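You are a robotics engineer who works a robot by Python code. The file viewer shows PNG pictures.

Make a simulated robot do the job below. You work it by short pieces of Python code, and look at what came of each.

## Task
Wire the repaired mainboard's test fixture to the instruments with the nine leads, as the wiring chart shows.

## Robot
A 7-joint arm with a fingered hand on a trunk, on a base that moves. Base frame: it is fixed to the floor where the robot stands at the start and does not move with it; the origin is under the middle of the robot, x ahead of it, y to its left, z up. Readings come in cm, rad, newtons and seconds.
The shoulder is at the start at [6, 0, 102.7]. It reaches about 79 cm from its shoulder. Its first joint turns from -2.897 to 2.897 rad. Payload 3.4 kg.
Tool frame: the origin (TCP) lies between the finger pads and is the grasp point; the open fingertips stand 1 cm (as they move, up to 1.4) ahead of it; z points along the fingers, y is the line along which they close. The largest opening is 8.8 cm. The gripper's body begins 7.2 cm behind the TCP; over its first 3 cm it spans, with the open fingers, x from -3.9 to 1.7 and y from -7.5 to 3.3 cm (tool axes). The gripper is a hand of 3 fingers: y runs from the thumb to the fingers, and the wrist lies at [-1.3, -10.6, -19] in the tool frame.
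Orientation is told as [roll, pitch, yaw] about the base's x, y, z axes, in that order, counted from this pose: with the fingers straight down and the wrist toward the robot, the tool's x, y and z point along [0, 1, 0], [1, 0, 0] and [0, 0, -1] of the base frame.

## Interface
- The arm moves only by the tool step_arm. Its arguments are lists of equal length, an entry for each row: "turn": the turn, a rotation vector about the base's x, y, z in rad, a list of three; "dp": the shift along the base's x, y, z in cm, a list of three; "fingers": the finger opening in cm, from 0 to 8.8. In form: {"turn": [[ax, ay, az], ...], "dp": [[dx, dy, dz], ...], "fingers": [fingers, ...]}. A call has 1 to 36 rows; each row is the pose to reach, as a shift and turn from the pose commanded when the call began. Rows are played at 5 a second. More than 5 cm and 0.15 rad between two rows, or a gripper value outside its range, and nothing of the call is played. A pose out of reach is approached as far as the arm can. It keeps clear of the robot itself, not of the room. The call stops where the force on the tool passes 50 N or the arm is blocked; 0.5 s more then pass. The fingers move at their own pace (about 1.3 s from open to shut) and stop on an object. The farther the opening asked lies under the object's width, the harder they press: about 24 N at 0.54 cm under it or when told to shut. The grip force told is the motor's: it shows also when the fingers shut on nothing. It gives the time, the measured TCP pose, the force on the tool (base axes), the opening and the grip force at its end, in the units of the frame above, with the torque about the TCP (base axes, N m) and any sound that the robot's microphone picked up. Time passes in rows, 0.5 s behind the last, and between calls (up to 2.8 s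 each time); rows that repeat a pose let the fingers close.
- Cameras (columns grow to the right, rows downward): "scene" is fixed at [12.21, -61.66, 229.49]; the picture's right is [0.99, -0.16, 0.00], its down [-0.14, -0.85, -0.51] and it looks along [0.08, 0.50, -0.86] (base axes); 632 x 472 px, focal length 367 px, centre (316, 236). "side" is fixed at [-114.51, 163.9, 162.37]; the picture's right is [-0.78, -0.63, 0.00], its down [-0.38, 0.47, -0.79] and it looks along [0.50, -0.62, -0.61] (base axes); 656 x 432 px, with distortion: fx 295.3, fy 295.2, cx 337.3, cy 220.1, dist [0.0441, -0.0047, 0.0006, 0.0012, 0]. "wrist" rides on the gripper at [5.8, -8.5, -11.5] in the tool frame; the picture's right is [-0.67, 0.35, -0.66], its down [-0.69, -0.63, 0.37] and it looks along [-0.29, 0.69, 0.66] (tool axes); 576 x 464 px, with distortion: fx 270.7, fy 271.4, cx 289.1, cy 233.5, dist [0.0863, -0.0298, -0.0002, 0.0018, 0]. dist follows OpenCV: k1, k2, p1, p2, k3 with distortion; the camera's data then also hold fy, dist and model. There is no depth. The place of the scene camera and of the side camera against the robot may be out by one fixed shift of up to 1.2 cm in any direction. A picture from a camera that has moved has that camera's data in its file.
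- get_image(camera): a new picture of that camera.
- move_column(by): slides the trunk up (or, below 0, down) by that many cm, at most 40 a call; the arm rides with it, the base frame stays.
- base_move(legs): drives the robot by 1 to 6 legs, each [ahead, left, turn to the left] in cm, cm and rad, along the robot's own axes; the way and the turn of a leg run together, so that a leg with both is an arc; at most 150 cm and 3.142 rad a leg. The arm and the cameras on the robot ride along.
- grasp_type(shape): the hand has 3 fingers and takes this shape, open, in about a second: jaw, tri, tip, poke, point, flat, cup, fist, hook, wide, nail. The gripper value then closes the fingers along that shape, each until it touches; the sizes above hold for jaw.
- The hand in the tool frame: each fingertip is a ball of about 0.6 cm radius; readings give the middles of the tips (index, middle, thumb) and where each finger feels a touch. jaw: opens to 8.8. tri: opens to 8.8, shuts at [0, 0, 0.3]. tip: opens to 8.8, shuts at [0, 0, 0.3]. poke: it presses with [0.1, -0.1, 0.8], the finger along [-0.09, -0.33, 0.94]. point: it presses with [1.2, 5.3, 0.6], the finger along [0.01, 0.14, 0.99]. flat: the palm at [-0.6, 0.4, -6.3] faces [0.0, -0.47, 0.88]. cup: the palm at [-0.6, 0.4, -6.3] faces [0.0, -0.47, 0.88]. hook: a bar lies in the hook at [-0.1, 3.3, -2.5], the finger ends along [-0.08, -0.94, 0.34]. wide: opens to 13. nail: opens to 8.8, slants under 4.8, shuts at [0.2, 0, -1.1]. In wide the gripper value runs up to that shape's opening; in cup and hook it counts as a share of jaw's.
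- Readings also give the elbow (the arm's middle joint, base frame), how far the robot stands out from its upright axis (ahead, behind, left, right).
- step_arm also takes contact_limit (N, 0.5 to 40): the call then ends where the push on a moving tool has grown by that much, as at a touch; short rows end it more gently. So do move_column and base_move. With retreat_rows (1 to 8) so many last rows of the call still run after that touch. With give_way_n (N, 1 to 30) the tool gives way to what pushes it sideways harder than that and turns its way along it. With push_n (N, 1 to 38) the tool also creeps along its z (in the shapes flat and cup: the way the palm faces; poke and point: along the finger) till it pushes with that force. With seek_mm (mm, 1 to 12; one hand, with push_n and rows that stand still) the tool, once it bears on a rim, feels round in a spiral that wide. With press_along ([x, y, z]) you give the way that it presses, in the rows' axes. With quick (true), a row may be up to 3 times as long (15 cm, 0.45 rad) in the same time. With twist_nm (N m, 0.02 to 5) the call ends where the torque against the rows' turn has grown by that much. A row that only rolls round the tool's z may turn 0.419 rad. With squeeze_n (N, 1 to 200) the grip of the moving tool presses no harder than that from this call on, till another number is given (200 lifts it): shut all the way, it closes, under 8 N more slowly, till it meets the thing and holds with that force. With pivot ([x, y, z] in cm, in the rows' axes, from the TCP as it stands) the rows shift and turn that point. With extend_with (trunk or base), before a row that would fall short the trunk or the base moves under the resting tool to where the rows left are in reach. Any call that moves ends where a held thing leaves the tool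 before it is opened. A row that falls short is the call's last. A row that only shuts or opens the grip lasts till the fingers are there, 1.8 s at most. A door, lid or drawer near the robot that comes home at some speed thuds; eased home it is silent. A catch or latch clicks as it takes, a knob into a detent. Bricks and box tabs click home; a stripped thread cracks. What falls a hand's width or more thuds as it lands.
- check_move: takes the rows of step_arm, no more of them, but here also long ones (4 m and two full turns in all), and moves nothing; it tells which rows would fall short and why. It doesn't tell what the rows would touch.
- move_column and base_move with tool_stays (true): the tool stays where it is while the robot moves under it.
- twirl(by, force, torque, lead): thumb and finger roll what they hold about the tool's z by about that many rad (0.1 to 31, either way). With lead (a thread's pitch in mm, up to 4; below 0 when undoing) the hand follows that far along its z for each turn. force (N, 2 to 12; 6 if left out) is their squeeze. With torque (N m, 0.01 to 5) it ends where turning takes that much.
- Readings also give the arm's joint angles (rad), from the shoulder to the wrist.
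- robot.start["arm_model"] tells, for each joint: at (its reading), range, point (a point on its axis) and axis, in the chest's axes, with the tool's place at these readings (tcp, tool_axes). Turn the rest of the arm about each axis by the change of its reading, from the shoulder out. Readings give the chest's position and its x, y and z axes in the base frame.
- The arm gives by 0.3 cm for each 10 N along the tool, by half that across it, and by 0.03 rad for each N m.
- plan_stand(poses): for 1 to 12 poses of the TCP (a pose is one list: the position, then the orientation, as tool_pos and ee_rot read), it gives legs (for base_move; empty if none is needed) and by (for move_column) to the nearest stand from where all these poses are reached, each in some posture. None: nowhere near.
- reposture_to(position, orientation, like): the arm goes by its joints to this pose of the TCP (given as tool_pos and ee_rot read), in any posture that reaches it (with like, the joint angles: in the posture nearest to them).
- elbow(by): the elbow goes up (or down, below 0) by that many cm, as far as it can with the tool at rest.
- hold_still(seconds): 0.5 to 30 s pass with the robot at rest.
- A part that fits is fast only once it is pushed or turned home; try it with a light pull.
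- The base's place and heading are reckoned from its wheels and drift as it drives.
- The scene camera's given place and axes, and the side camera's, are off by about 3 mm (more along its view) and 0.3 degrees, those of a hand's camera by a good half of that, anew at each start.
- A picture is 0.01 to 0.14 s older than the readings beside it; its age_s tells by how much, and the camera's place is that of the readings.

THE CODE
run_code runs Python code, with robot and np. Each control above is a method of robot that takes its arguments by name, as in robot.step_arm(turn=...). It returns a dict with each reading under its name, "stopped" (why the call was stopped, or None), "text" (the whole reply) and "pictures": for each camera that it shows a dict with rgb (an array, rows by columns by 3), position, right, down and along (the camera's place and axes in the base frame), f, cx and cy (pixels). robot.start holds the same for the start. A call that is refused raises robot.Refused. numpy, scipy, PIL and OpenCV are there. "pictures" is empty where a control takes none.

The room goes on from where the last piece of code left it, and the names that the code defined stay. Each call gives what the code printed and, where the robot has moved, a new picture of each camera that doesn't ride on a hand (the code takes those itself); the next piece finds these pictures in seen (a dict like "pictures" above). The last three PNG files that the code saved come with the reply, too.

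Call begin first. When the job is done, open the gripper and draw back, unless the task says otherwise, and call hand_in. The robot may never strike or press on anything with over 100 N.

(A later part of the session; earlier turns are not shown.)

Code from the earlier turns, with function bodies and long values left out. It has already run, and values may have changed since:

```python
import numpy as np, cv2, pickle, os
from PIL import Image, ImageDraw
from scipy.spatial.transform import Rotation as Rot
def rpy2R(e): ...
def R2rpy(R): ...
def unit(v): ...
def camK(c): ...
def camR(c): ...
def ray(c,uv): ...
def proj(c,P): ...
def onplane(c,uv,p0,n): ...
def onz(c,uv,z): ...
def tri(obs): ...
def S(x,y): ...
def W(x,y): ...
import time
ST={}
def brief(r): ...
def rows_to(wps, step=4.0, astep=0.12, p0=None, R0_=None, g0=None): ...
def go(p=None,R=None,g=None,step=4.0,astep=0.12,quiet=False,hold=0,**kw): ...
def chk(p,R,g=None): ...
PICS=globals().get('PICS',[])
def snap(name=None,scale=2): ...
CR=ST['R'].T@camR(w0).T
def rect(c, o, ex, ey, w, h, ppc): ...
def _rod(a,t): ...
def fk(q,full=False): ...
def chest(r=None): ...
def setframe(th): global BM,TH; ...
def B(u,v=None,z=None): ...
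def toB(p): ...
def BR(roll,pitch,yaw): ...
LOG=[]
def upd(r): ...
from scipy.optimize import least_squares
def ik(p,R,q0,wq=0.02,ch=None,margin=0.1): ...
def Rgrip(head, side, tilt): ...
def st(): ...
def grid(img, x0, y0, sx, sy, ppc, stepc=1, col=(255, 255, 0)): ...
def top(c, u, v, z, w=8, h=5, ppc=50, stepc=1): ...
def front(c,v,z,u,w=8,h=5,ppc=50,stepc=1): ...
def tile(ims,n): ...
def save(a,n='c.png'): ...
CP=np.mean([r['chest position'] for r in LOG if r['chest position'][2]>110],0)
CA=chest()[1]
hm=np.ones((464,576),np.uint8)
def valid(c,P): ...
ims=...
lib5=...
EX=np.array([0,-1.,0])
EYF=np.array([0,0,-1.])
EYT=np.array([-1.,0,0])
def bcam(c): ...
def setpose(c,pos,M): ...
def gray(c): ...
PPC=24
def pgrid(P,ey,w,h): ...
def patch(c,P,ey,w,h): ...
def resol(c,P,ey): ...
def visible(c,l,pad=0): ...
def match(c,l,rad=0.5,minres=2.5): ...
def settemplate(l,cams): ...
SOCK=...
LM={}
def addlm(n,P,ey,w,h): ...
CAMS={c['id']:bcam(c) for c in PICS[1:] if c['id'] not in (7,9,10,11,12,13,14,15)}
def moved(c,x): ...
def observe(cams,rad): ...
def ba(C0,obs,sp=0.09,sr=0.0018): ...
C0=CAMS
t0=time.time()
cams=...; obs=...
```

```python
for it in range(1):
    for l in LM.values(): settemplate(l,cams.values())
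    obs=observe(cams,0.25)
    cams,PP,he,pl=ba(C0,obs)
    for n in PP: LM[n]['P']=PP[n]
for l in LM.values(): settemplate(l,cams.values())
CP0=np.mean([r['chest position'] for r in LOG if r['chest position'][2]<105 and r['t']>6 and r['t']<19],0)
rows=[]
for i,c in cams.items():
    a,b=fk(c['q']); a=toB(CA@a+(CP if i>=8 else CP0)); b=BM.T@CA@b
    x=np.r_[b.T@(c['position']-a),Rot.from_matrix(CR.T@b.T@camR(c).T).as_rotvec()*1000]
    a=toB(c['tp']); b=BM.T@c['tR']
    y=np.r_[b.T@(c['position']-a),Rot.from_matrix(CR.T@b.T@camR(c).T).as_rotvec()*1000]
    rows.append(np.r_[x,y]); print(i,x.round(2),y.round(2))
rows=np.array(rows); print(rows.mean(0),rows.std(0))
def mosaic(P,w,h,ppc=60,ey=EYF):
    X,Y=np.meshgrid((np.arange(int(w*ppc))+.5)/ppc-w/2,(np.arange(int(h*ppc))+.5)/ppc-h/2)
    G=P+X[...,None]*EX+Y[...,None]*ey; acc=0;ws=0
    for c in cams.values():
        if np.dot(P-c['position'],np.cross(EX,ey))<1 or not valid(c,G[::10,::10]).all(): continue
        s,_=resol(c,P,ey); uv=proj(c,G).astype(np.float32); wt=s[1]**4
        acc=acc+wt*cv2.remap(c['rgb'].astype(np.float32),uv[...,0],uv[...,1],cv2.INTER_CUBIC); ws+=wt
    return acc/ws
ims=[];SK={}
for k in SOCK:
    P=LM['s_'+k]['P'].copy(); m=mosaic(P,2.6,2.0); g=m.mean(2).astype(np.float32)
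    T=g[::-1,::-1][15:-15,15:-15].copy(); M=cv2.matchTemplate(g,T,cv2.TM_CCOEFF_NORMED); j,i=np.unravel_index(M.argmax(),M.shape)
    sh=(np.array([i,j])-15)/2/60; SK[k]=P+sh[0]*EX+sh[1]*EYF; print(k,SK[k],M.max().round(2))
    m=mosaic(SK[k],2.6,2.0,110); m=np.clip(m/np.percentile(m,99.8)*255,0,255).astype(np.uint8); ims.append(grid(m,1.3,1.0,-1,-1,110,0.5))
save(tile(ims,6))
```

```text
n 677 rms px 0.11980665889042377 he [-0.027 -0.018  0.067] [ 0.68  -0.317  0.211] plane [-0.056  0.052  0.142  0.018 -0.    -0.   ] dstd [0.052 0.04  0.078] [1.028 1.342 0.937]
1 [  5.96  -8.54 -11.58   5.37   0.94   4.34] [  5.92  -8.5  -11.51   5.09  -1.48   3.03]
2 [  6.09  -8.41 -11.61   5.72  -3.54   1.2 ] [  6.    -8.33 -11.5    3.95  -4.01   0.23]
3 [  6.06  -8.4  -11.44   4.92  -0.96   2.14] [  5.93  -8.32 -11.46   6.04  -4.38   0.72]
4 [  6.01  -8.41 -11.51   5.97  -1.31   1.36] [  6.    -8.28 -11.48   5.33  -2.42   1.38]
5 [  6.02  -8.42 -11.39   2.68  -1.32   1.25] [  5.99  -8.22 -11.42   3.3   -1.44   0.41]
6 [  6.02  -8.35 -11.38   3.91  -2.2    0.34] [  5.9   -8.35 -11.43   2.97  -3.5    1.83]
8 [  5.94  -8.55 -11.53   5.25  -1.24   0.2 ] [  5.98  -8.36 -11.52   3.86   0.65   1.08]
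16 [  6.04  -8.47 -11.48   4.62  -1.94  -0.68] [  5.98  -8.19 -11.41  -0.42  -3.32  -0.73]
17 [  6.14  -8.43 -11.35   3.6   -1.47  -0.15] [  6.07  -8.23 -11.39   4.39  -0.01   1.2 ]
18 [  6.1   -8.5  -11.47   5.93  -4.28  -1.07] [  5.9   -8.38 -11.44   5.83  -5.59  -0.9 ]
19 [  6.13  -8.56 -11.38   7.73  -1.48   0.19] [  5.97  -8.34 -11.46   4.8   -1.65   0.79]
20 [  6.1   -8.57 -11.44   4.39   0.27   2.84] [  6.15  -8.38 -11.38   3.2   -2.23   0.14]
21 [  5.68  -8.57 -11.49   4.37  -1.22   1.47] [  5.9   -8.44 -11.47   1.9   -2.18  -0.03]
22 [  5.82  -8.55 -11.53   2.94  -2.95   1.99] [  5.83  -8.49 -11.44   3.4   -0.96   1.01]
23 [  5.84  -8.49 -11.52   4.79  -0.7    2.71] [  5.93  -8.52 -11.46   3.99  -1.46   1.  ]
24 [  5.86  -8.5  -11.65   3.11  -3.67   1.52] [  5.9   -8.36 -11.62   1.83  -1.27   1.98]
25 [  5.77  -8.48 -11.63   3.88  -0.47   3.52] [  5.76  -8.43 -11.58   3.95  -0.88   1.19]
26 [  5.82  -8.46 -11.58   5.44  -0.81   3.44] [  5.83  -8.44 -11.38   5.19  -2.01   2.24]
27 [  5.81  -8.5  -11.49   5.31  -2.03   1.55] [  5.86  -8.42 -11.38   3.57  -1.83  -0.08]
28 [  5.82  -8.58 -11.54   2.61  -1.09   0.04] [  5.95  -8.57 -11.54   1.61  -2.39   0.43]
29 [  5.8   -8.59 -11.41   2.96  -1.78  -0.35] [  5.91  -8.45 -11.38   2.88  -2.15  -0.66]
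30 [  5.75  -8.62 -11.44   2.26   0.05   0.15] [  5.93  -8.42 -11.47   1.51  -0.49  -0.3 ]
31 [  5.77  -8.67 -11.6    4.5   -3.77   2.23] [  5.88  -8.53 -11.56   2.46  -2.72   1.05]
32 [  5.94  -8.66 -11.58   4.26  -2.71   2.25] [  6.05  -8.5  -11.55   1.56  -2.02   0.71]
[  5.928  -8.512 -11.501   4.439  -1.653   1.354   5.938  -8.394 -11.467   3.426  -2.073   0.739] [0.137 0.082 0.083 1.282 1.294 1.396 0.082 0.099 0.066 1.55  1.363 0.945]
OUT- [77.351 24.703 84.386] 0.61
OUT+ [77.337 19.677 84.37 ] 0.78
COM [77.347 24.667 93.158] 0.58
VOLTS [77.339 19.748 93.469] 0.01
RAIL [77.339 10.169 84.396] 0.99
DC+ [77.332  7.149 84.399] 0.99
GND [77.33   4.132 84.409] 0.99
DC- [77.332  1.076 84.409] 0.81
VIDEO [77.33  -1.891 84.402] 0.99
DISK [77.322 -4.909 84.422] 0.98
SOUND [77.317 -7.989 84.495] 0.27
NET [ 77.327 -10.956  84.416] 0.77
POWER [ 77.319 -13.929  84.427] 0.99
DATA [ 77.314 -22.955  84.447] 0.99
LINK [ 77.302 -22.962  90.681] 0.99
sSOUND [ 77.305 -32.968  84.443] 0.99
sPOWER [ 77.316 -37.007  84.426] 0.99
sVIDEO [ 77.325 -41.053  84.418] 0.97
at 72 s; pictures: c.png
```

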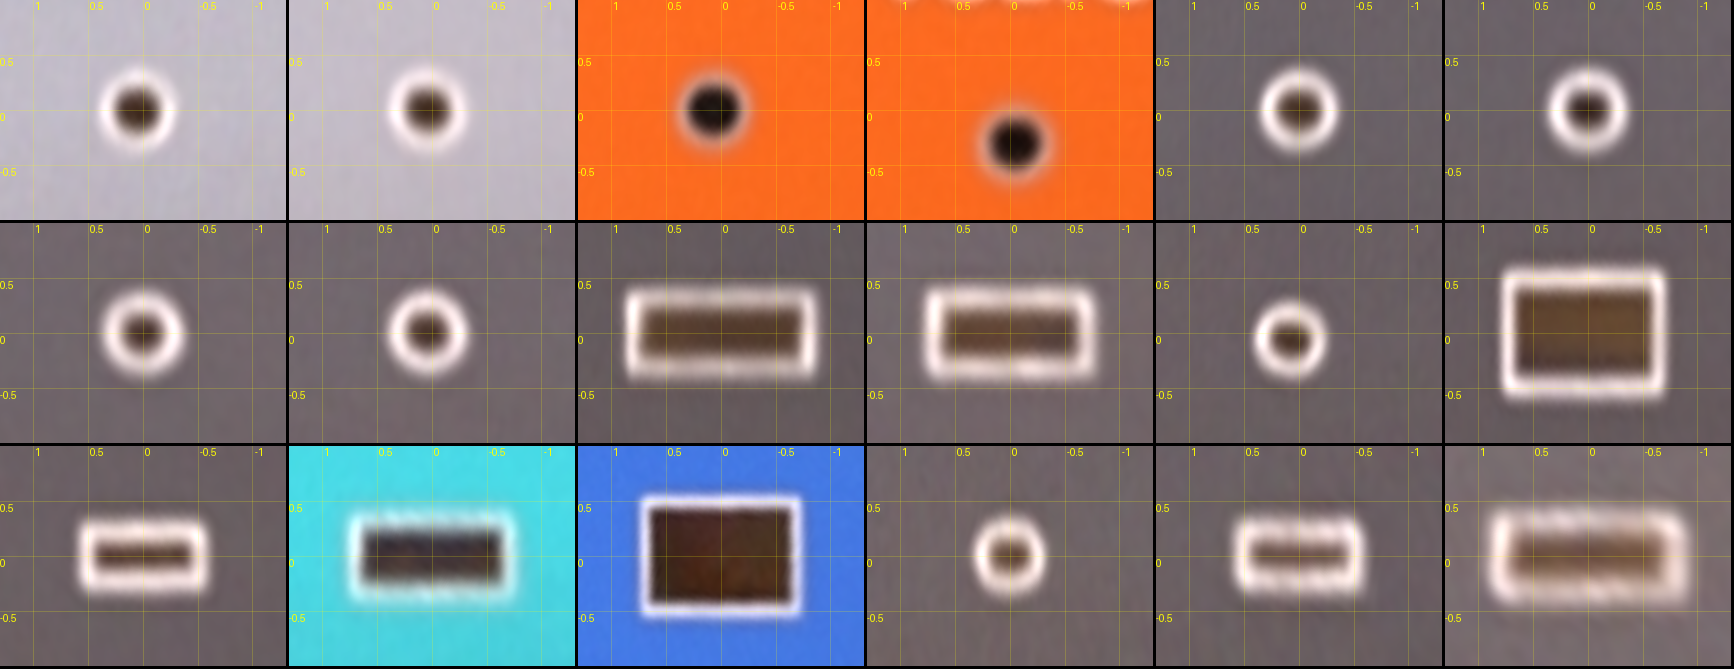

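```python
for k in SOCK:
    P=LM['s_'+k]['P'].copy()
    for it in range(3):
        m=mosaic(P,3.0,2.0); g=m.mean(2).astype(np.float32)
        T=g[::-1,::-1][25:-25,35:-35].copy(); M=cv2.matchTemplate(g,T,cv2.TM_CCOEFF_NORMED); j,i=np.unravel_index(M.argmax(),M.shape)
        sh=(np.array([i-35,j-25]))/2/60; P=P+sh[0]*EX+sh[1]*EYF
    SK[k]=P; print(k,P,M.max().round(2))
ids=[i for i in cams]
def model(x,q,hi):
    Rc=Rot.from_rotvec(x[3:6]).as_matrix()@BM.T@CA; pc=toB(CP)+x[:3]+np.array([0,0,0 if hi else -8+x[19]])
    a,b=fk(q+x[12:19]); a=Rc@a+pc; b=Rc@b
    return a,b,a+b@(np.array([5.93,-8.4,-11.47])+x[6:9]),b@CR@Rot.from_rotvec(x[9:12]).as_matrix()
def f(x):
    r=[]
    for i in ids:
        c=cams[i]; a,b,cp_,cr_=model(x,c['q'],i>=8)
        r+=[(cp_-c['position'])/0.04,Rot.from_matrix(cr_.T@camR(c).T).as_rotvec()/0.0012]
    for l in LOG:
        if l['t']>6.5:
            a,b,_,_=model(x,np.array(l['joint angles']),l['chest position'][2]>106)
            r+=[(a-toB(l['tool_pos']))/0.1,Rot.from_matrix(b.T@BM.T@rpy2R(l['ee_rot'])).as_rotvec()/0.002]
    return np.r_[np.concatenate(r),x[12:19]/0.002]
s=least_squares(f,np.zeros(20)); XM=s.x; print(XM[:3],XM[3:6]*1000,XM[6:9],XM[9:12]*1000,XM[12:19]*1000,XM[19])
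r=f(XM); rc=r[:6*len(ids)].reshape(-1,6); print(rc.std(0)*np.array([.04]*3+[1.2]*3)); rl=r[6*len(ids):-7].reshape(-1,6); print(rl.mean(0)*np.array([.1]*3+[2]*3),rl.std(0)*np.array([.1]*3+[2]*3))
```

```text
OUT- [77.351 24.753 84.377] 0.99
OUT+ [77.337 19.71  84.37 ] 0.99
COM [77.347 24.733 93.158] 0.99
VOLTS [77.339 19.69  93.169] 1.0
RAIL [77.339 10.169 84.396] 0.99
DC+ [77.332  7.149 84.399] 0.99
GND [77.33   4.132 84.409] 0.99
DC- [77.332  1.109 84.409] 0.99
VIDEO [77.33  -1.891 84.402] 0.99
DISK [77.322 -4.909 84.422] 0.98
SOUND [77.317 -7.914 84.428] 0.99
NET [ 77.327 -10.915  84.416] 0.99
POWER [ 77.319 -13.929  84.427] 0.99
DATA [ 77.314 -22.955  84.447] 0.99
LINK [ 77.302 -22.962  90.681] 0.99
sSOUND [ 77.305 -32.968  84.443] 0.99
sPOWER [ 77.316 -37.007  84.426] 0.99
sVIDEO [ 77.325 -41.053  84.418] 0.97
[-0.167  0.1   -0.007] [0.472 0.473 0.424] [-0.011  0.011  0.001] [ 4.13  -1.067  1.28 ] [-0.    -0.135 -0.046 -1.396  0.179  0.512 -0.107] -0.03333041330955987
[0.055 0.066 0.066 1.116 1.258 1.483]
[ 0.02   0.073  0.003 -0.457  0.353 -0.185] [0.051 0.056 0.067 1.604 1.103 1.6  ]
at 72 s; pictures: none, as the robot has not moved
```

```python
SOFF={k:SK[k]-LM['s_'+k]['P'] for k in SK}
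import copy
P_old={n:l['P'].copy() for n,l in LM.items()}
obs=observe(cams,0.25)
for rep in range(2):
    C1={}
    for i in ids:
        a,b,cp_,cr_=model(XM,cams[i]['q'],i>=8); C1[i]=setpose(cams[i],cp_,cr_.T)
    cams2,PP,he,pl=ba(C1,obs,0.03,0.001)
    cams=cams2
    s=least_squares(f,XM); XM=s.x
    r=f(XM); rc=r[:6*len(ids)].reshape(-1,6); print(rc.std(0)*np.array([.04]*3+[1.2]*3))
print(XM[:3],XM[3:6]*1000,XM[6:9],XM[9:12]*1000,XM[12:19]*1000,XM[19])
for k in SK: print(k,PP['s_'+k]+SOFF[k])
```

```text
n 678 rms px 0.09020353751902255 he [-0.017  0.009  0.047] [0.56  0.591 0.381] plane [-0.087 -0.037  0.175  0.05  -0.    -0.   ] dstd [0.028 0.038 0.033] [0.937 0.755 0.944]
[0.026 0.037 0.038 0.916 0.755 0.922]
n 678 rms px 0.08642405360046515 he [-0.013  0.012  0.024] [0.363 0.387 0.253] plane [-0.085 -0.033  0.173  0.056 -0.     0.   ] dstd [0.026 0.038 0.031] [0.921 0.704 0.882]
[0.025 0.033 0.037 0.909 0.71  0.876]
[-0.154  0.072 -0.017] [0.806 0.225 0.412] [-0.009  0.021  0.086] [5.252 0.205 1.995] [-0.    -0.264 -0.156 -1.02   0.04   0.381 -0.294] -0.020385369778015288
OUT- [77.3   24.636 84.437]
OUT+ [77.295 19.612 84.424]
COM [77.294 24.618 93.184]
VOLTS [77.292 19.614 93.184]
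RAIL [77.303 10.105 84.454]
DC+ [77.298  7.1   84.457]
GND [77.298  4.09  84.449]
DC- [77.302  1.083 84.433]
VIDEO [77.302 -1.915 84.423]
DISK [77.298 -4.927 84.445]
SOUND [77.298 -7.948 84.458]
NET [ 77.301 -10.937  84.459]
POWER [ 77.3   -13.939  84.442]
DATA [ 77.311 -22.967  84.44 ]
LINK [ 77.298 -22.959  90.669]
sSOUND [ 77.312 -32.97   84.44 ]
sPOWER [ 77.317 -36.983  84.434]
sVIDEO [ 77.323 -40.992  84.441]
at 72 s; pictures: none, as the robot has not moved
```

```python
for n in PP: LM[n]['P']=PP[n]
for l in LM.values(): settemplate(l,cams.values())
SK={k:PP['s_'+k]+SOFF[k] for k in SK}
for k in SK:
    SK[k][0]=77.3
    if SK[k][2]<85: SK[k][2]=84.445
HT=np.array([5.93,-8.4,-11.47])+XM[6:9]; HR=CR@Rot.from_rotvec(XM[9:12]).as_matrix(); DQ=XM[12:19].copy()
CH={'p':toB(CP)+XM[:3],'R':Rot.from_rotvec(XM[3:6]).as_matrix()@BM.T@CA,'Rrep':CA.copy(),'trunk':ST['r']['trunk travel left (down, up)'][1]}
lib6=r'''
def tool(q=None):
    a,b=fk((ST['q'] if q is None else q)+DQ)
    dz=CH['trunk']-ST['r']['trunk travel left (down, up)'][1]
    return CH['R']@a+CH['p']+np.array([0,0,dz]),CH['R']@b
def W2(): return CH['Rrep']@CH['R'].T      # bench -> base axes
def RG(head,tilt,roll=0,side=1):
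    R=BM.T@Rgrip(head,side,tilt)
    return Rot.from_rotvec(np.array([np.cos(head),np.sin(head),0])*roll).as_matrix()@R
def rowsB(wps,step=4.0,astep=0.12,hold=0):
    p0,Ra=tool(); W=W2()
    a=rows_to([(W@np.array(p,float),W@R,g) for p,R,g in wps],step,astep,W@p0,W@Ra)
    for k in a: a[k]=a[k]+[a[k][-1]]*hold
    return a
def force(r=None):
    r=ST['r'] if r is None else r
    return W2().T@np.array(r['contact_force'])
def show(tag=''):
    p,R=tool(); r=ST['r']
    extra=[l for l in r['text'].split('\n') if l.split(':')[0] not in KNOWN]
    print(tag,'B',p.round(2),'F',force().round(1),'T',(W2().T@np.array(r['ft_torque'])).round(2),'w',r['gripper_width'],'gf',r['gripper_force'],'q',ST['q'].round(2),'|',' ; '.join(extra))
KNOWN={'t','tool_pos','ee_rot','contact_force','ft_torque','gripper_width','gripper_force','shape','fingertips','joint angles','elbow','trunk travel left (down, up)','robot x, y, heading','stands out','chest position','chest axes',"joints allow a turn about the tool's z of"}
class Halt(Exception): pass
def mv(p=None,R=None,g=None,step=4.0,astep=0.12,hold=1,quiet=False,check=True,via=(),**kw):
    p0,Ra=tool(); p=p0 if p is None else np.array(p,float); R=Ra if R is None else R
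    g=ST['g'] if g is None else g; ST['g']=g
    a=rowsB([(w[0],w[1],g) for w in via]+[(p,R,g)],step,astep,hold)
    if len(a['dp'])>36: raise Halt('too many rows %d'%len(a['dp']))
    if check and (np.linalg.norm(p-p0)>1.5 or np.abs(a['turn']).max()>0.05):
        t=robot.check_move(**a)['text']
        if 'every row is in reach' not in t: raise Halt(t)
    r=upd(robot.step_arm(**a,**kw))
    if not quiet or r['stopped'] or 'out of reach' in r['text']: show()
    if (r['stopped'] and 'contact_limit' not in kw) or 'out of reach' in r['text']: raise Halt(str(r['stopped']))
    return r
def rel(ds,g=None,turn=None,quiet=False,**kw):
    g=ST['g'] if g is None else g; ST['g']=g; W=W2(); ds=np.array(ds,float).reshape(-1,3)
    tr=np.zeros_like(ds) if turn is None else np.array(turn,float).reshape(-1,3)
    r=upd(robot.step_arm(turn=(tr@W.T).tolist(),dp=(ds@W.T).tolist(),fingers=[float(g)]*len(ds),**kw))
    if not quiet: show()
    return r
def look():
    c=snap(); p,R=tool(); c['TP']=p; c['TR']=R; c['w']=ST['r']['gripper_width']
    c['position_rep']=c['position']; d=setpose(c,p+R@HT,(R@HR).T); PICS[-1]=d
    return d
def toolcam(c): return setpose(c,HT,HR.T)
def register(c,rad=0.4,sp=0.15,sr=0.0015,verbose=True,skip=()):
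    c1=c
    for it,rd in enumerate((rad,0.2)):
        ob=[]
        for n,l in LM.items():
            if 'T' in l and n not in skip and not l.get('off'):
                m=match(c1,l,rd)
                if m and m[1]>0.8: ob.append((l['P'],m[0],n))
        if len(ob)<3:
            if verbose: print('register: too few',len(ob))
            return c,np.zeros(6),len(ob)
        P=np.array([o[0] for o in ob]);U=np.array([o[1] for o in ob])
        def mk(x):
            Rx=Rot.from_rotvec(x[3:]).as_matrix()
            d=setpose(c,c['TP']+x[:3]+Rx@(c['position']-c['TP']),camR(c)@Rx.T); d['TP']=c['TP']+x[:3]; d['TR']=Rx@c['TR']; return d
        def f(x):
            e=(proj(mk(x),P)-U)/0.2
            return np.r_[(e/(1+(e**2).sum(1,keepdims=True)/4)**.4).ravel(),x[:3]/sp,x[3:]/sr]
        s=least_squares(f,np.zeros(6)); c1=mk(s.x)
    e=np.linalg.norm(proj(c1,P)-U,axis=1); sd=np.sqrt(np.diag(np.linalg.inv(s.jac.T@s.jac)))
    if verbose: print('register n',len(ob),'med px %.2f'%np.median(e),'d',s.x[:3].round(3),'mrad',(s.x[3:]*1000).round(1),'sd',sd[:3].round(3))
    return c1,s.x,len(ob)
'''
open('lib6.py','w').write(lib6); exec(lib6)
pickle.dump(dict(LM=LM,SK=SK,HT=HT,HR=HR,DQ=DQ,CH=CH),open('map.pkl','wb'))
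mv([62,8,94],RG(0.6,0.5)); c=look(); register(c)
upd(robot.grasp_type(shape='tip'))
ims=[];TIPM=[]
for g in (3.0,2.6,2.2,1.8,1.4,1.0,0.6,0.0,1.2,1.6,2.0,2.4):
    r=rel([[0,0,0]]*2,g=g,quiet=True); print(g,r['gripper_width'],r['gripper_force'],r['fingertips'],[l for l in r['text'].split('\n') if l.split(':')[0] not in KNOWN])
    c=look(); TIPM.append(c); ims.append(cv2.resize(c['rgb'][200:370,210:380],None,fx=2.5,fy=2.5,interpolation=cv2.INTER_CUBIC))
save(tile(ims,4))
```

```text
B [61.96  7.98 94.08] F [ 0.3  0.2 -0.7] T [-0.01  0.03 -0.02] w 3.13 gf 0.1 q [ 0.43  0.35  0.86  2.38  1.35 -0.77 -0.11] | 
register n 46 med px 0.09 d [-0.018 -0.006 -0.021] mrad [-0.3  0.5 -1.5] sd [0.014 0.011 0.021]
3.0 2.84 0.0 [[0.03, 1.98, 0.28], [-0.87, -0.26, -3.89], [-0.11, -2.18, 0.3]] ['mean force: [0.21, -0.02, -0.12]']
2.6 2.63 0.1 [[0.0, 1.98, 0.29], [-0.87, -0.26, -3.89], [-0.03, -1.88, 0.17]] ['mean force: [-0.12, -0.02, -0.15]']
2.2 2.02 0.0 [[0.05, 1.62, 0.31], [-0.67, -0.28, -4.01], [-0.05, -1.66, 0.22]] ['mean force: [0.04, -0.33, -0.01]']
1.8 1.76 0.1 [[-0.02, 1.48, 0.45], [-0.67, -0.28, -4.01], [-0.01, -1.62, 0.3]] ['mean force: [-0.21, -0.09, 0.26]']
1.4 1.39 0.1 [[-0.01, 1.21, 0.31], [-0.67, -0.28, -4.01], [-0.01, -1.37, 0.26]] ['mean force: [-0.16, -0.28, -0.07]']
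1.0 0.98 0.0 [[0.14, 1.03, 0.34], [-0.79, -0.24, -3.93], [0.02, -1.14, 0.17]] ['mean force: [-0.06, 0.02, -0.2]']
0.6 0.69 0.0 [[0.04, 0.88, 0.37], [-0.71, -0.33, -3.88], [-0.04, -1.0, 0.19]] ['mean force: [0.29, -0.18, -0.17]']
0.0 0.0 23.5 [[0.47, -1.44, -0.51], [-0.8, -0.19, -4.42], [-0.39, 0.83, -0.35]] ['mean force: [0.11, -0.24, -0.09]']
1.2 1.13 0.1 [[-0.04, 1.09, 0.32], [-0.84, -0.26, -4.02], [-0.18, -1.35, 0.33]] ['mean force: [-0.13, -0.04, 0.07]']
1.6 1.48 0.1 [[-0.05, 1.3, 0.35], [-0.84, -0.26, -4.02], [0.03, -1.49, 0.21]] ['mean force: [-0.17, 0.13, -0.27]']
2.0 1.87 0.0 [[-0.01, 1.54, 0.3], [-0.84, -0.26, -4.02], [0.03, -1.69, 0.31]] ['mean force: [0.06, 0.13, 0.16]']
2.4 2.33 0.0 [[0.13, 1.79, 0.27], [-0.84, -0.26, -4.02], [-0.04, -1.87, 0.32]] ['mean force: [-0.08, -0.19, 0.21]']
at 87 s; pictures: scene, side, c.png
```

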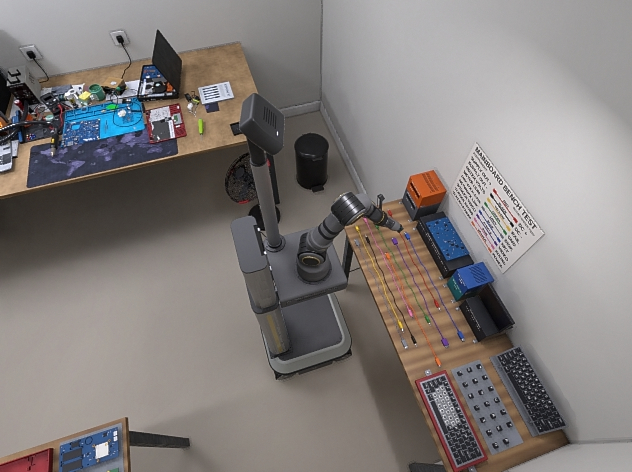

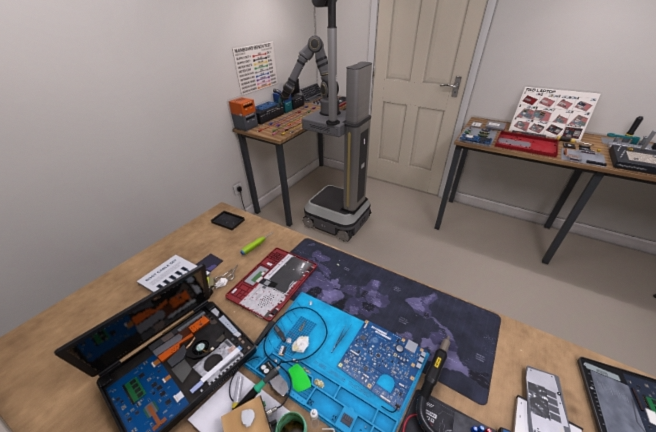

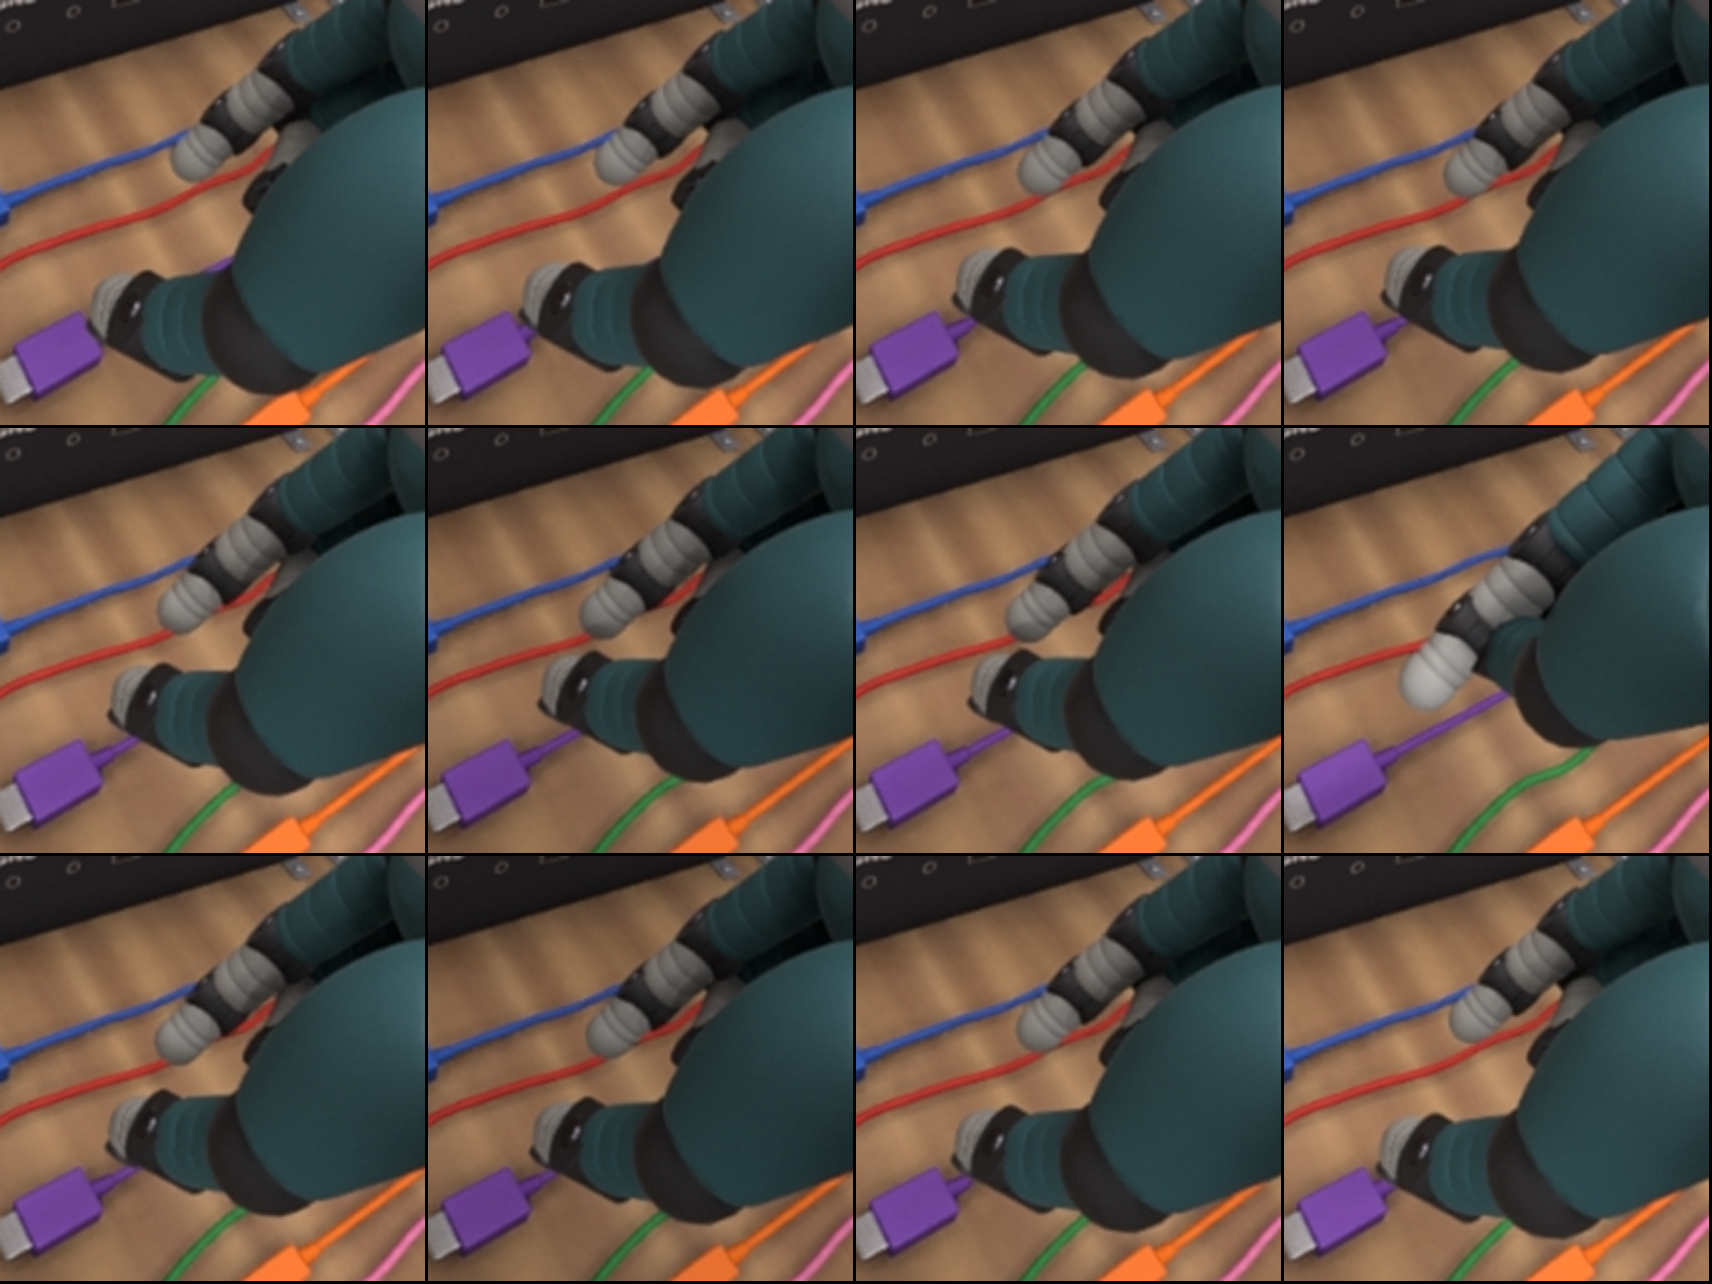

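```python
lib7=r'''
def prism(x0,x1,poly,poly1=None,smooth=False):
    poly=np.array(poly,float); poly1=poly if poly1 is None else np.array(poly1,float); n=len(poly)
    V=np.vstack([np.c_[np.full(n,x0),poly],np.c_[np.full(n,x1),poly1]])
    F=[list(range(n)),list(range(n,2*n))]+[[i,(i+1)%n,n+(i+1)%n,n+i] for i in range(n)]
    cen=V.mean(0); N=[];D=[]
    for f in F:
        nn=unit(np.cross(V[f[1]]-V[f[0]],V[f[2]]-V[f[0]]))
        if nn@(V[f[0]]-cen)<0: nn=-nn
        N.append(nn);D.append(nn@V[f[0]])
    E=[]
    for i in range(n):
        j=(i+1)%n; E+=[(i,j,0,2+i,False),(n+i,n+j,1,2+i,False),(i,n+i,2+(i-1)%n,2+i,smooth)]
    return dict(V=V,N=np.array(N),D=np.array(D),E=E)
def boxp(w,h,b=0): return [(-w/2,-h/2),(w/2,-h/2),(w/2,h/2),(-w/2,h/2)]
def ngon(d,n): return [(d/2/np.cos(np.pi/n)*np.cos(2*np.pi*(i+.5)/n),d/2/np.cos(np.pi/n)*np.sin(2*np.pi*(i+.5)/n)) for i in range(n)]
DIM={'ban':[2.8,1.2,1.2,1.6,0.4,0.4],'jack':[2.8,1.2,1.2,1.4,0.35,0.35],'rj':[2.8,1.5,1.3,1.2,1.17,0.8],'hdmi':[2.8,2.1,1.0,0.9,1.4,0.45],'usbc':[2.8,1.2,0.65,0.65,0.83,0.25],'usba':[2.8,1.55,0.8,0.9,1.2,0.45]}
KIND={'red':'ban','black':'ban','yellow':'ban','green':'ban','pink':'jack','blue':'rj','purple':'hdmi','orange':'usbc','grey':'usba'}
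def parts(kind,d=None):
    L,W,H,Lt,wt,ht=DIM[kind] if d is None else d
    if kind in('ban','jack'): a=[prism(-L/2,L/2,ngon(W,8),smooth=True),prism(L/2,L/2+Lt,ngon(wt,12),smooth=True)]; r=0.68
    else: a=[prism(-L/2,L/2,boxp(W,H)),prism(L/2,L/2+Lt,boxp(wt,ht))]; r=min(0.6,H*0.8)
    return a+[prism(-L/2-1.0,-L/2,ngon(0.45,12),ngon(r,12),smooth=True)]
def hits(part,o,X,eps=0.02):
    d=X-o; a=d@part['N'].T; b=part['D']-eps-part['N']@o
    with np.errstate(divide='ignore',invalid='ignore'): t=b/a
    t0=np.where(a<0,t,-9).max(1); t1=np.where(a>0,t,9).min(1)
    return (t0<t1)&(t0<1)
def samples(c,kind,p,R,d=None,ds=0.14):
    P=parts(kind,d); o=R.T@(c['position']-p); out=[]
    for k,pt in enumerate(P):
        vis=pt['N']@o>pt['D']
        for (i,j,f0,f1,sm) in pt['E']:
            if not(vis[f0] or vis[f1]) or (sm and vis[f0] and vis[f1]): continue
            if k==2 and f0 in(0,1) and j-i!=12: continue
            Ln=np.linalg.norm(pt['V'][i]-pt['V'][j]); n=max(1,int((Ln-0.15)/ds))
            for t in ((np.arange(n)+.5)/n*(1-min(.5,.2/Ln))+min(.25,.1/Ln)): out.append((k,i,j,t,vis[f0]!=vis[f1]))
    S=np.array(out,float); X=spts(P,S); ok=np.ones(len(S),bool)
    for k,pt in enumerate(P): ok&=~(hits(pt,o,X)&(S[:,0]!=k))
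    return S[ok]
def spts(P,S,dt=0):
    X=np.zeros((len(S),3))
    for k,pt in enumerate(P):
        m=S[:,0]==k; t=S[m,3:4]+dt; X[m]=pt['V'][S[m,1].astype(int)]*(1-t)+pt['V'][S[m,2].astype(int)]*t
    return X
def labimg(c):
    if 'lab' not in c:
        l=cv2.cvtColor(c['rgb'].astype(np.float32)/255,cv2.COLOR_RGB2Lab); c['lab']=l
    return c['lab']
def edges(c,kind,p,R,rad,d=None,mask=None):
    S=samples(c,kind,p,R,d); P=parts(kind,d)
    X=spts(P,S)@R.T+p; u=proj(c,X); t=proj(c,spts(P,S,0.01)@R.T+p)-u
    t/=np.linalg.norm(t,axis=1,keepdims=True)+1e-9; n=np.c_[-t[:,1],t[:,0]]
    s=np.arange(-rad-0.5,rad+0.51,0.25); G=(u[:,None]+s[None,:,None]*n[:,None]).astype(np.float32)
    pr=sum(cv2.remap(labimg(c),G[...,0]+np.float32(k*t[:,0:1]),G[...,1]+np.float32(k*t[:,1:2]),cv2.INTER_CUBIC) for k in(-.7,0,.7))/3
    g=np.linalg.norm(pr[:,4:]-pr[:,:-4],axis=2); s2=s[2:-2]
    k=(g*np.exp(-.5*(s2/(rad*.8))**2)).argmax(1)
    r=np.arange(len(k))
    for _ in range(4):
        kp=np.minimum(k+1,len(s2)-1); km=np.maximum(k-1,0); k=np.where(g[r,kp]>g[r,k],kp,np.where(g[r,km]>g[r,k],km,k))
    ok=(k>0)&(k<len(s2)-1); k=np.clip(k,1,len(s2)-2)
    a,b,e=g[r,k-1],g[r,k],g[r,k+1]; off=s2[k]+.25*np.clip(.5*(a-e)/(a-2*b+e-1e-9),-1,1)
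    m=c.get('pmask',hm) if mask is None else mask
    ok&=(b>3)&(u[:,0]>3)&(u[:,0]<572)&(u[:,1]>3)&(u[:,1]<460)
    ok&=m[np.clip(u[:,1].round().astype(int),0,463),np.clip(u[:,0].round().astype(int),0,575)]>0
    w=np.clip(b/14,0.2,1)*np.where(S[:,4]>0,1,0.5)*np.where(S[:,0]==2,0.4,1)
    return S[ok],(u+off[:,None]*n)[ok],n[ok],w[ok]
def fitplug(cs,kind,p0,R0_,sp=(.5,.5,.5),sr=(.1,.1,.1),rads=(5,3,2,1.5,1.5),dims=False,prior=None):
    # sp, sr: prior widths in the plug's own axes
    x=np.zeros(12); d0=np.array(DIM[kind])
    def un(x): return p0+R0_@x[:3],R0_@Rot.from_rotvec(x[3:6]).as_matrix(),d0+x[6:]
    for rad in rads:
        p,R,d=un(x); E=[edges(c,kind,p,R,rad,d) for c in cs]; sc=max(0.4,rad/4)
        def f(y):
            y=np.r_[y,np.zeros(12-len(y))]
            p,R,d=un(y); P=parts(kind,d) if dims else P0; r=[]
            for c,(S,U,n,w) in zip(cs,E):
                if len(S)==0: continue
                e=((proj(c,spts(P,S)@R.T+p)-U)*n).sum(1)/sc; r.append(w*e/(1+e*e)**.35*0.6)
            r+=[y[:3]/sp,y[3:6]/sr,y[6:]/0.15]
            if prior: r.append(prior(p,R))
            return np.concatenate(r)
        P0=parts(kind); s=least_squares(f,x if dims else x[:6],diff_step=None,max_nfev=15); x[:len(s.x)]=s.x
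    p,R,d=un(x)
    e=np.concatenate([((proj(c,spts(parts(kind,d),S)@R.T+p)-U)*n).sum(1) for c,(S,U,n,w) in zip(cs,E) if len(S)])
    return p,R,d,(len(e),round(float(np.median(np.abs(e))),2))
def overlay(c,kind,p,R,d=None,half=45,k=5,extra=(),cen=None):
    S=samples(c,kind,p,R,d,ds=0.12); u=proj(c,spts(parts(kind,d),S)@R.T+p)
    c0=np.round(proj(c,p+R[:,0]*0.5 if cen is None else cen)).astype(int)-half
    im=Image.fromarray(c['rgb']).crop((c0[0],c0[1],c0[0]+2*half,c0[1]+2*half)).resize((2*half*k,)*2,Image.BICUBIC); dr=ImageDraw.Draw(im)
    for a in (u-c0+.5)*k-.5: dr.ellipse([a[0]-1,a[1]-1,a[0]+1,a[1]+1],fill=(0,255,255))
    for P in extra:
        a=(proj(c,P)-c0+.5)*k-.5; dr.line([a[0]-4,a[1],a[0]+4,a[1]],fill=(255,255,0)); dr.line([a[0],a[1]-4,a[0],a[1]+4],fill=(255,255,0))
    return np.array(im)
def Rz(a): return Rot.from_euler('z',a).as_matrix()
def ang(R): return Rot.from_matrix(R).as_euler('ZYX')   # heading, pitch (+ = tip down), roll
'''
open('lib7.py','w').write(lib7); exec(lib7)
init={'red':(68.45,23.3,0),'green':(59.45,18.3,.04),'blue':(71.1,8.55,0),'purple':(64.3,7.9,0),'orange':(58.1,1.95,0),'pink':(55.5,23.2,0.01),'black':(52.4,12.3,.02),'yellow':(50,19.7,0),'grey':(47.15,12.45,.03)}
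PL={};ims=[]
for k,(u,v,h) in init.items():
    kd=KIND[k]; p0=np.array([u,v,80.02+DIM[kd][2]/2])
    cs=[c for c in cams.values() if valid(c,p0+np.array([[0,3,0],[0,-1.5,0],[1,0,0],[-1,0,0]])).all() and np.linalg.norm(c['position']-p0)<30]
    p,R,d,q=fitplug(cs,kd,p0,Rz(np.pi/2+h),sr=(.01,.02,.05),dims=True,rads=(3,2,1.5,1.5)); PL[k]=(p,R,d)
    print(k,len(cs),p,ang(R),d,q,'bottom',round(p[2]-d[2]/2,2))
    cs.sort(key=lambda c:np.linalg.norm(c['position']-p0))
    ims+=[overlay(c,kd,p,R,d,half=58,k=3) for c in cs[:2]]
save(tile(ims,5))
```

```text
red 2 [68.559 23.325 80.64 ] [ 1.581 -0.009 -0.001] [2.774 1.179 1.2   1.648 0.153 0.4  ] (196, 0.17) bottom 80.04
green 3 [59.477 18.49  80.664] [ 1.629 -0.006  0.002] [2.772 1.179 1.2   1.628 0.204 0.4  ] (286, 0.17) bottom 80.06
blue 5 [71.107  8.503 80.611] [ 1.593 -0.006 -0.008] [2.766 1.454 1.14  1.267 1.149 0.761] (706, 0.22) bottom 80.04
purple 3 [64.336  7.875 80.543] [ 1.569  0.007 -0.004] [2.752 1.947 0.915 0.908 1.419 0.41 ] (414, 0.19) bottom 80.09
orange 2 [58.121  1.904 80.466] [ 1.571  0.004 -0.   ] [2.72  1.262 0.497 0.641 0.81  0.153] (220, 0.14) bottom 80.22
pink 1 [55.734 23.184 80.512] [ 1.614  0.003 -0.   ] [2.773 1.098 1.2   1.276 0.163 0.35 ] (84, 0.27) bottom 79.91
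black 3 [52.492 12.523 80.696] [ 1.588 -0.008  0.   ] [2.731 1.162 1.2   1.661 0.149 0.4  ] (294, 0.21) bottom 80.1
yellow 1 [50.11  19.698 80.648] [ 1.588  0.001 -0.   ] [2.788 1.198 1.2   1.661 0.159 0.4  ] (98, 0.19) bottom 80.05
grey 1 [47.256 12.485 80.28 ] [ 1.601  0.003 -0.001] [2.775 1.5   0.787 0.775 1.183 0.426] (104, 0.21) bottom 79.89
at 87 s; pictures: c.png
```

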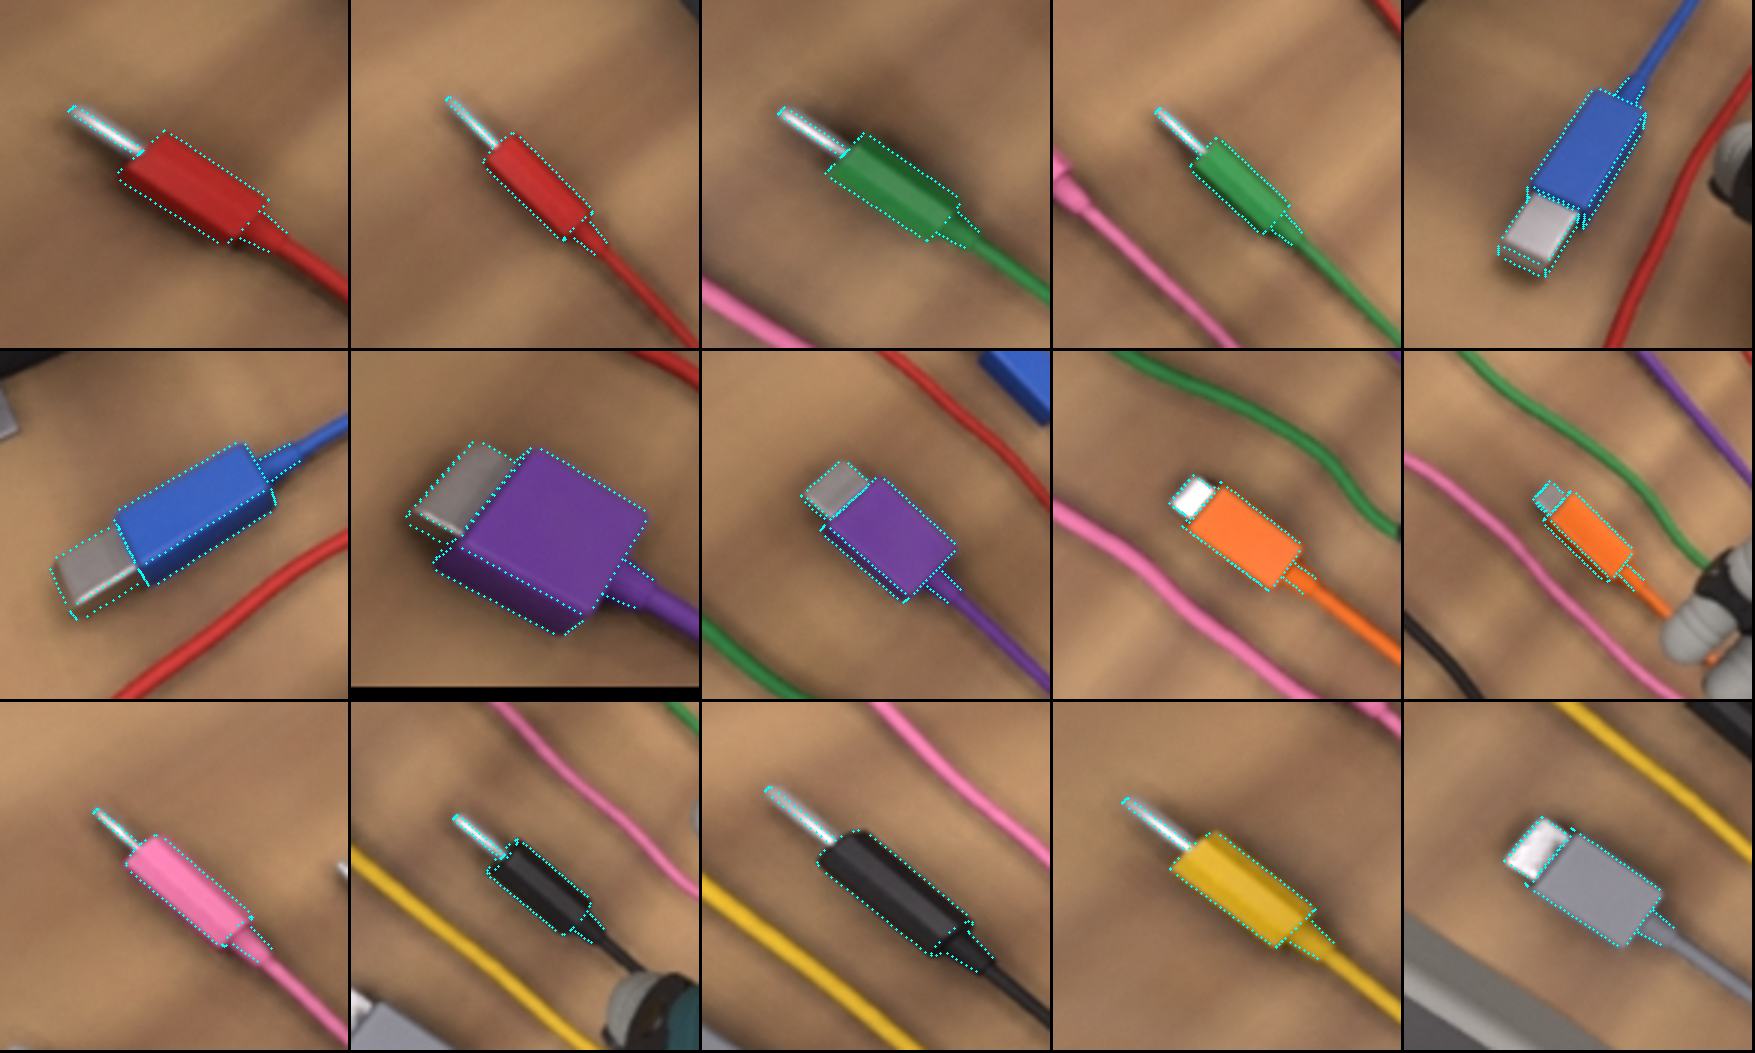

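```python
DIM.update({'ban':[2.77,1.18,1.18,1.64,0.3,0.3],'jack':[2.77,1.15,1.15,1.35,0.27,0.27],'rj':[2.77,1.45,1.15,1.25,1.15,0.76],'hdmi':[2.76,1.95,0.92,0.9,1.41,0.42],'usbc':[2.75,1.24,0.6,0.65,0.81,0.22],'usba':[2.77,1.5,0.8,0.85,1.18,0.43]})
ZT=80.03
BALL=np.array([0,-0.04,0.29])
def grasp_pose(p,R,tilt,back=0.35,zb=None):
    h=ang(R)[0]; Rg=RG(h,tilt); a=np.array([np.cos(h),np.sin(h),0])
    cpt=p-a*back; cpt[2]=max(p[2],ZT+0.65) if zb is None else zb
    return cpt-Rg@BALL,Rg
p,R,_=PL['blue']; pg,Rg=grasp_pose(p,R,0.5)
mv(pg+[-3,-1,8],Rg,g=2.3); print(toB(ST['r']['elbow']))
mv(pg+[0,-1.5,3],Rg,hold=2); c=look(); c1,x,n=register(c)
p,R,d,q=fitplug([c],'rj',p,R,sp=(.3,.3,.02),sr=(.01,.01,.05)); print(p,ang(R),q)
save(np.hstack([cv2.resize(c['rgb'],(720,580)),cv2.resize(overlay(c,'rj',p,R),(580,580))]),'w.png')
```

```text
B [68.21  6.97 88.96] F [ 0.3  0.1 -0.8] T [-0.02  0.01 -0.02] w 2.22 gf 0.0 q [ 0.88  0.87  0.88  2.01  0.02 -0.04 -0.26] | 
[ 37.502 -15.026 125.79 ]
 B [71.03  6.61 83.8 ] F [ 0.9 -0.1 -0.4] T [ 0.01 -0.02 -0.03] w 2.22 gf 0.1 q [ 0.77  1.07  0.79  1.83 -0.03 -0.04 -0.3 ] | mean force: [0.94, -0.33, -0.66]
register n 20 med px 0.11 d [ 0.114 -0.015 -0.033] mrad [0.9 0.1 0.4] sd [0.009 0.008 0.011]
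[71.027  8.482 80.61 ] [ 1.599 -0.005 -0.009] (71, 0.19)
at 91 s; pictures: scene, side, w.png
```

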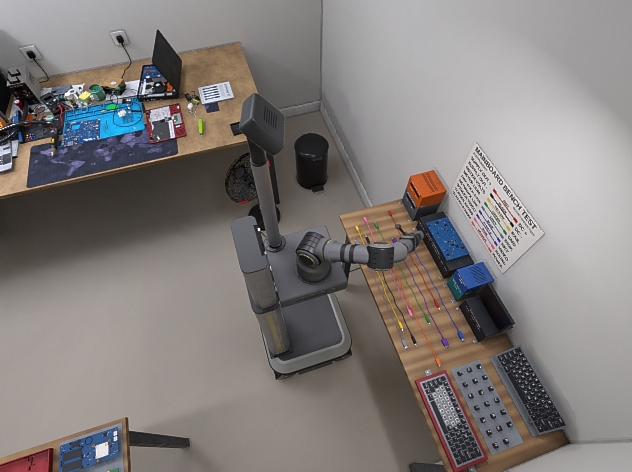

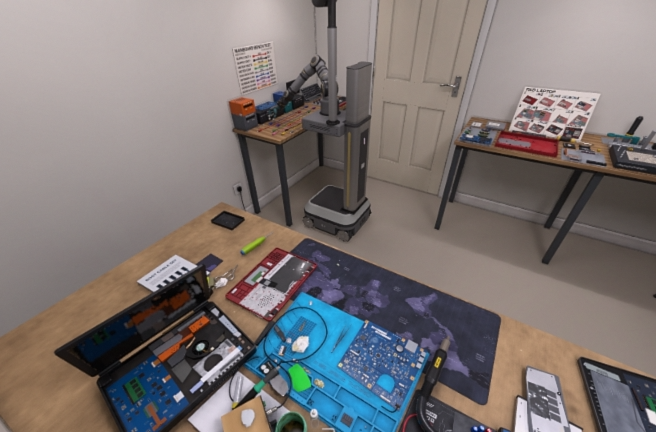

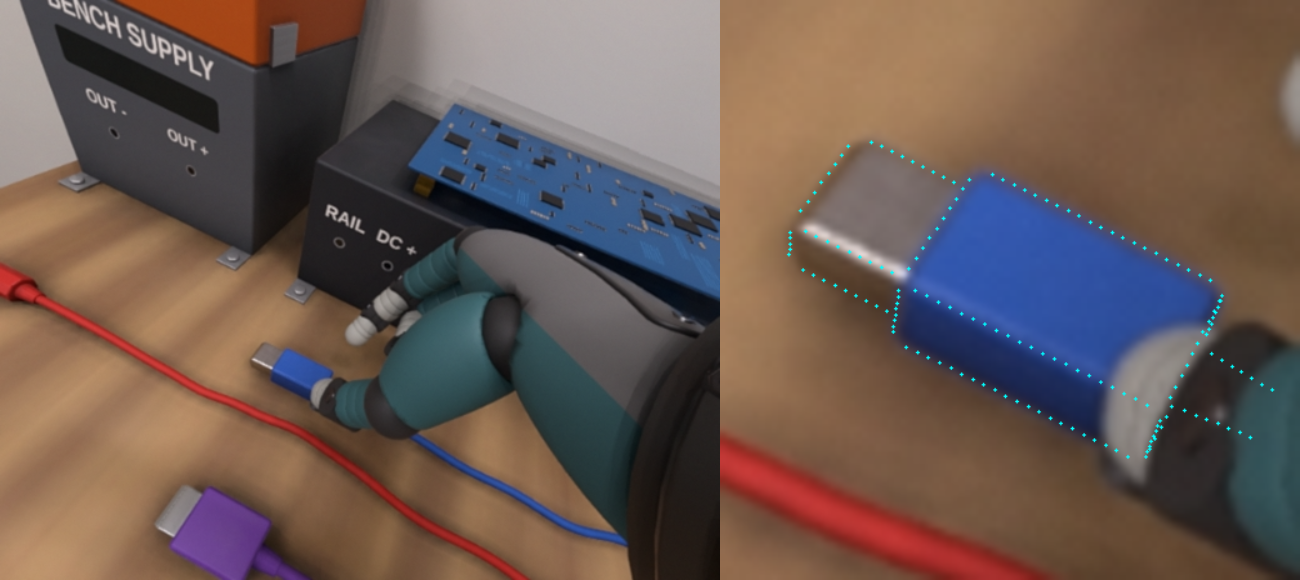

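```python
pg,Rg=grasp_pose(p,R,0.5)
mv(pg+[0,0,1.0],Rg,hold=1)
mv(pg,Rg,step=0.3,hold=2,contact_limit=3); print(pg)
c0=look()
rel([[0,0,0]]*3,g=0.0,squeeze_n=15); print(ST['r']['fingertips'])
c=look()
save(np.hstack([overlay(c0,'rj',p,R,half=60),overlay(c,'rj',p,R,half=60)]),'w.png')
```

```text
B [71.19  8.08 81.99] F [0.4 0.2 0.5] T [ 0.01  0.01 -0.02] w 2.22 gf 0.1 q [ 0.72  1.12  0.77  1.8  -0.04 -0.09 -0.3 ] | 
 B [71.01  7.89 81.04] F [-0.4 -0.   1.2] T [ 0.02 -0.   -0.01] w 2.24 gf 0.0 q [ 0.72  1.15  0.77  1.79 -0.05 -0.09 -0.32] | mean force: [-0.19, -0.24, 1.84] ; touch: [-, -, [-0.49, -1.95, 1.02]] ; stopped in row 6: the force on the tool changed by as much as was asked; the commanded pose now lies on the row's line, as far along as the tool got
[71.08   7.994 80.934]
 B [71.04  7.79 81.02] F [ 0.7 -0.5  0.1] T [-0.01  0.    0.03] w 1.18 gf 6.7 q [ 0.73  1.16  0.77  1.79 -0.05 -0.1  -0.32] | mean force: [0.03, -0.11, 0.8] ; touch: [[-0.01, 0.74, 0.23], -, [0.03, -0.93, 0.29]]
[[-0.04, 1.05, 0.26], [-0.63, -0.28, -4.68], [0.02, -1.25, 0.31]]
at 96 s; pictures: scene, side, w.png
```

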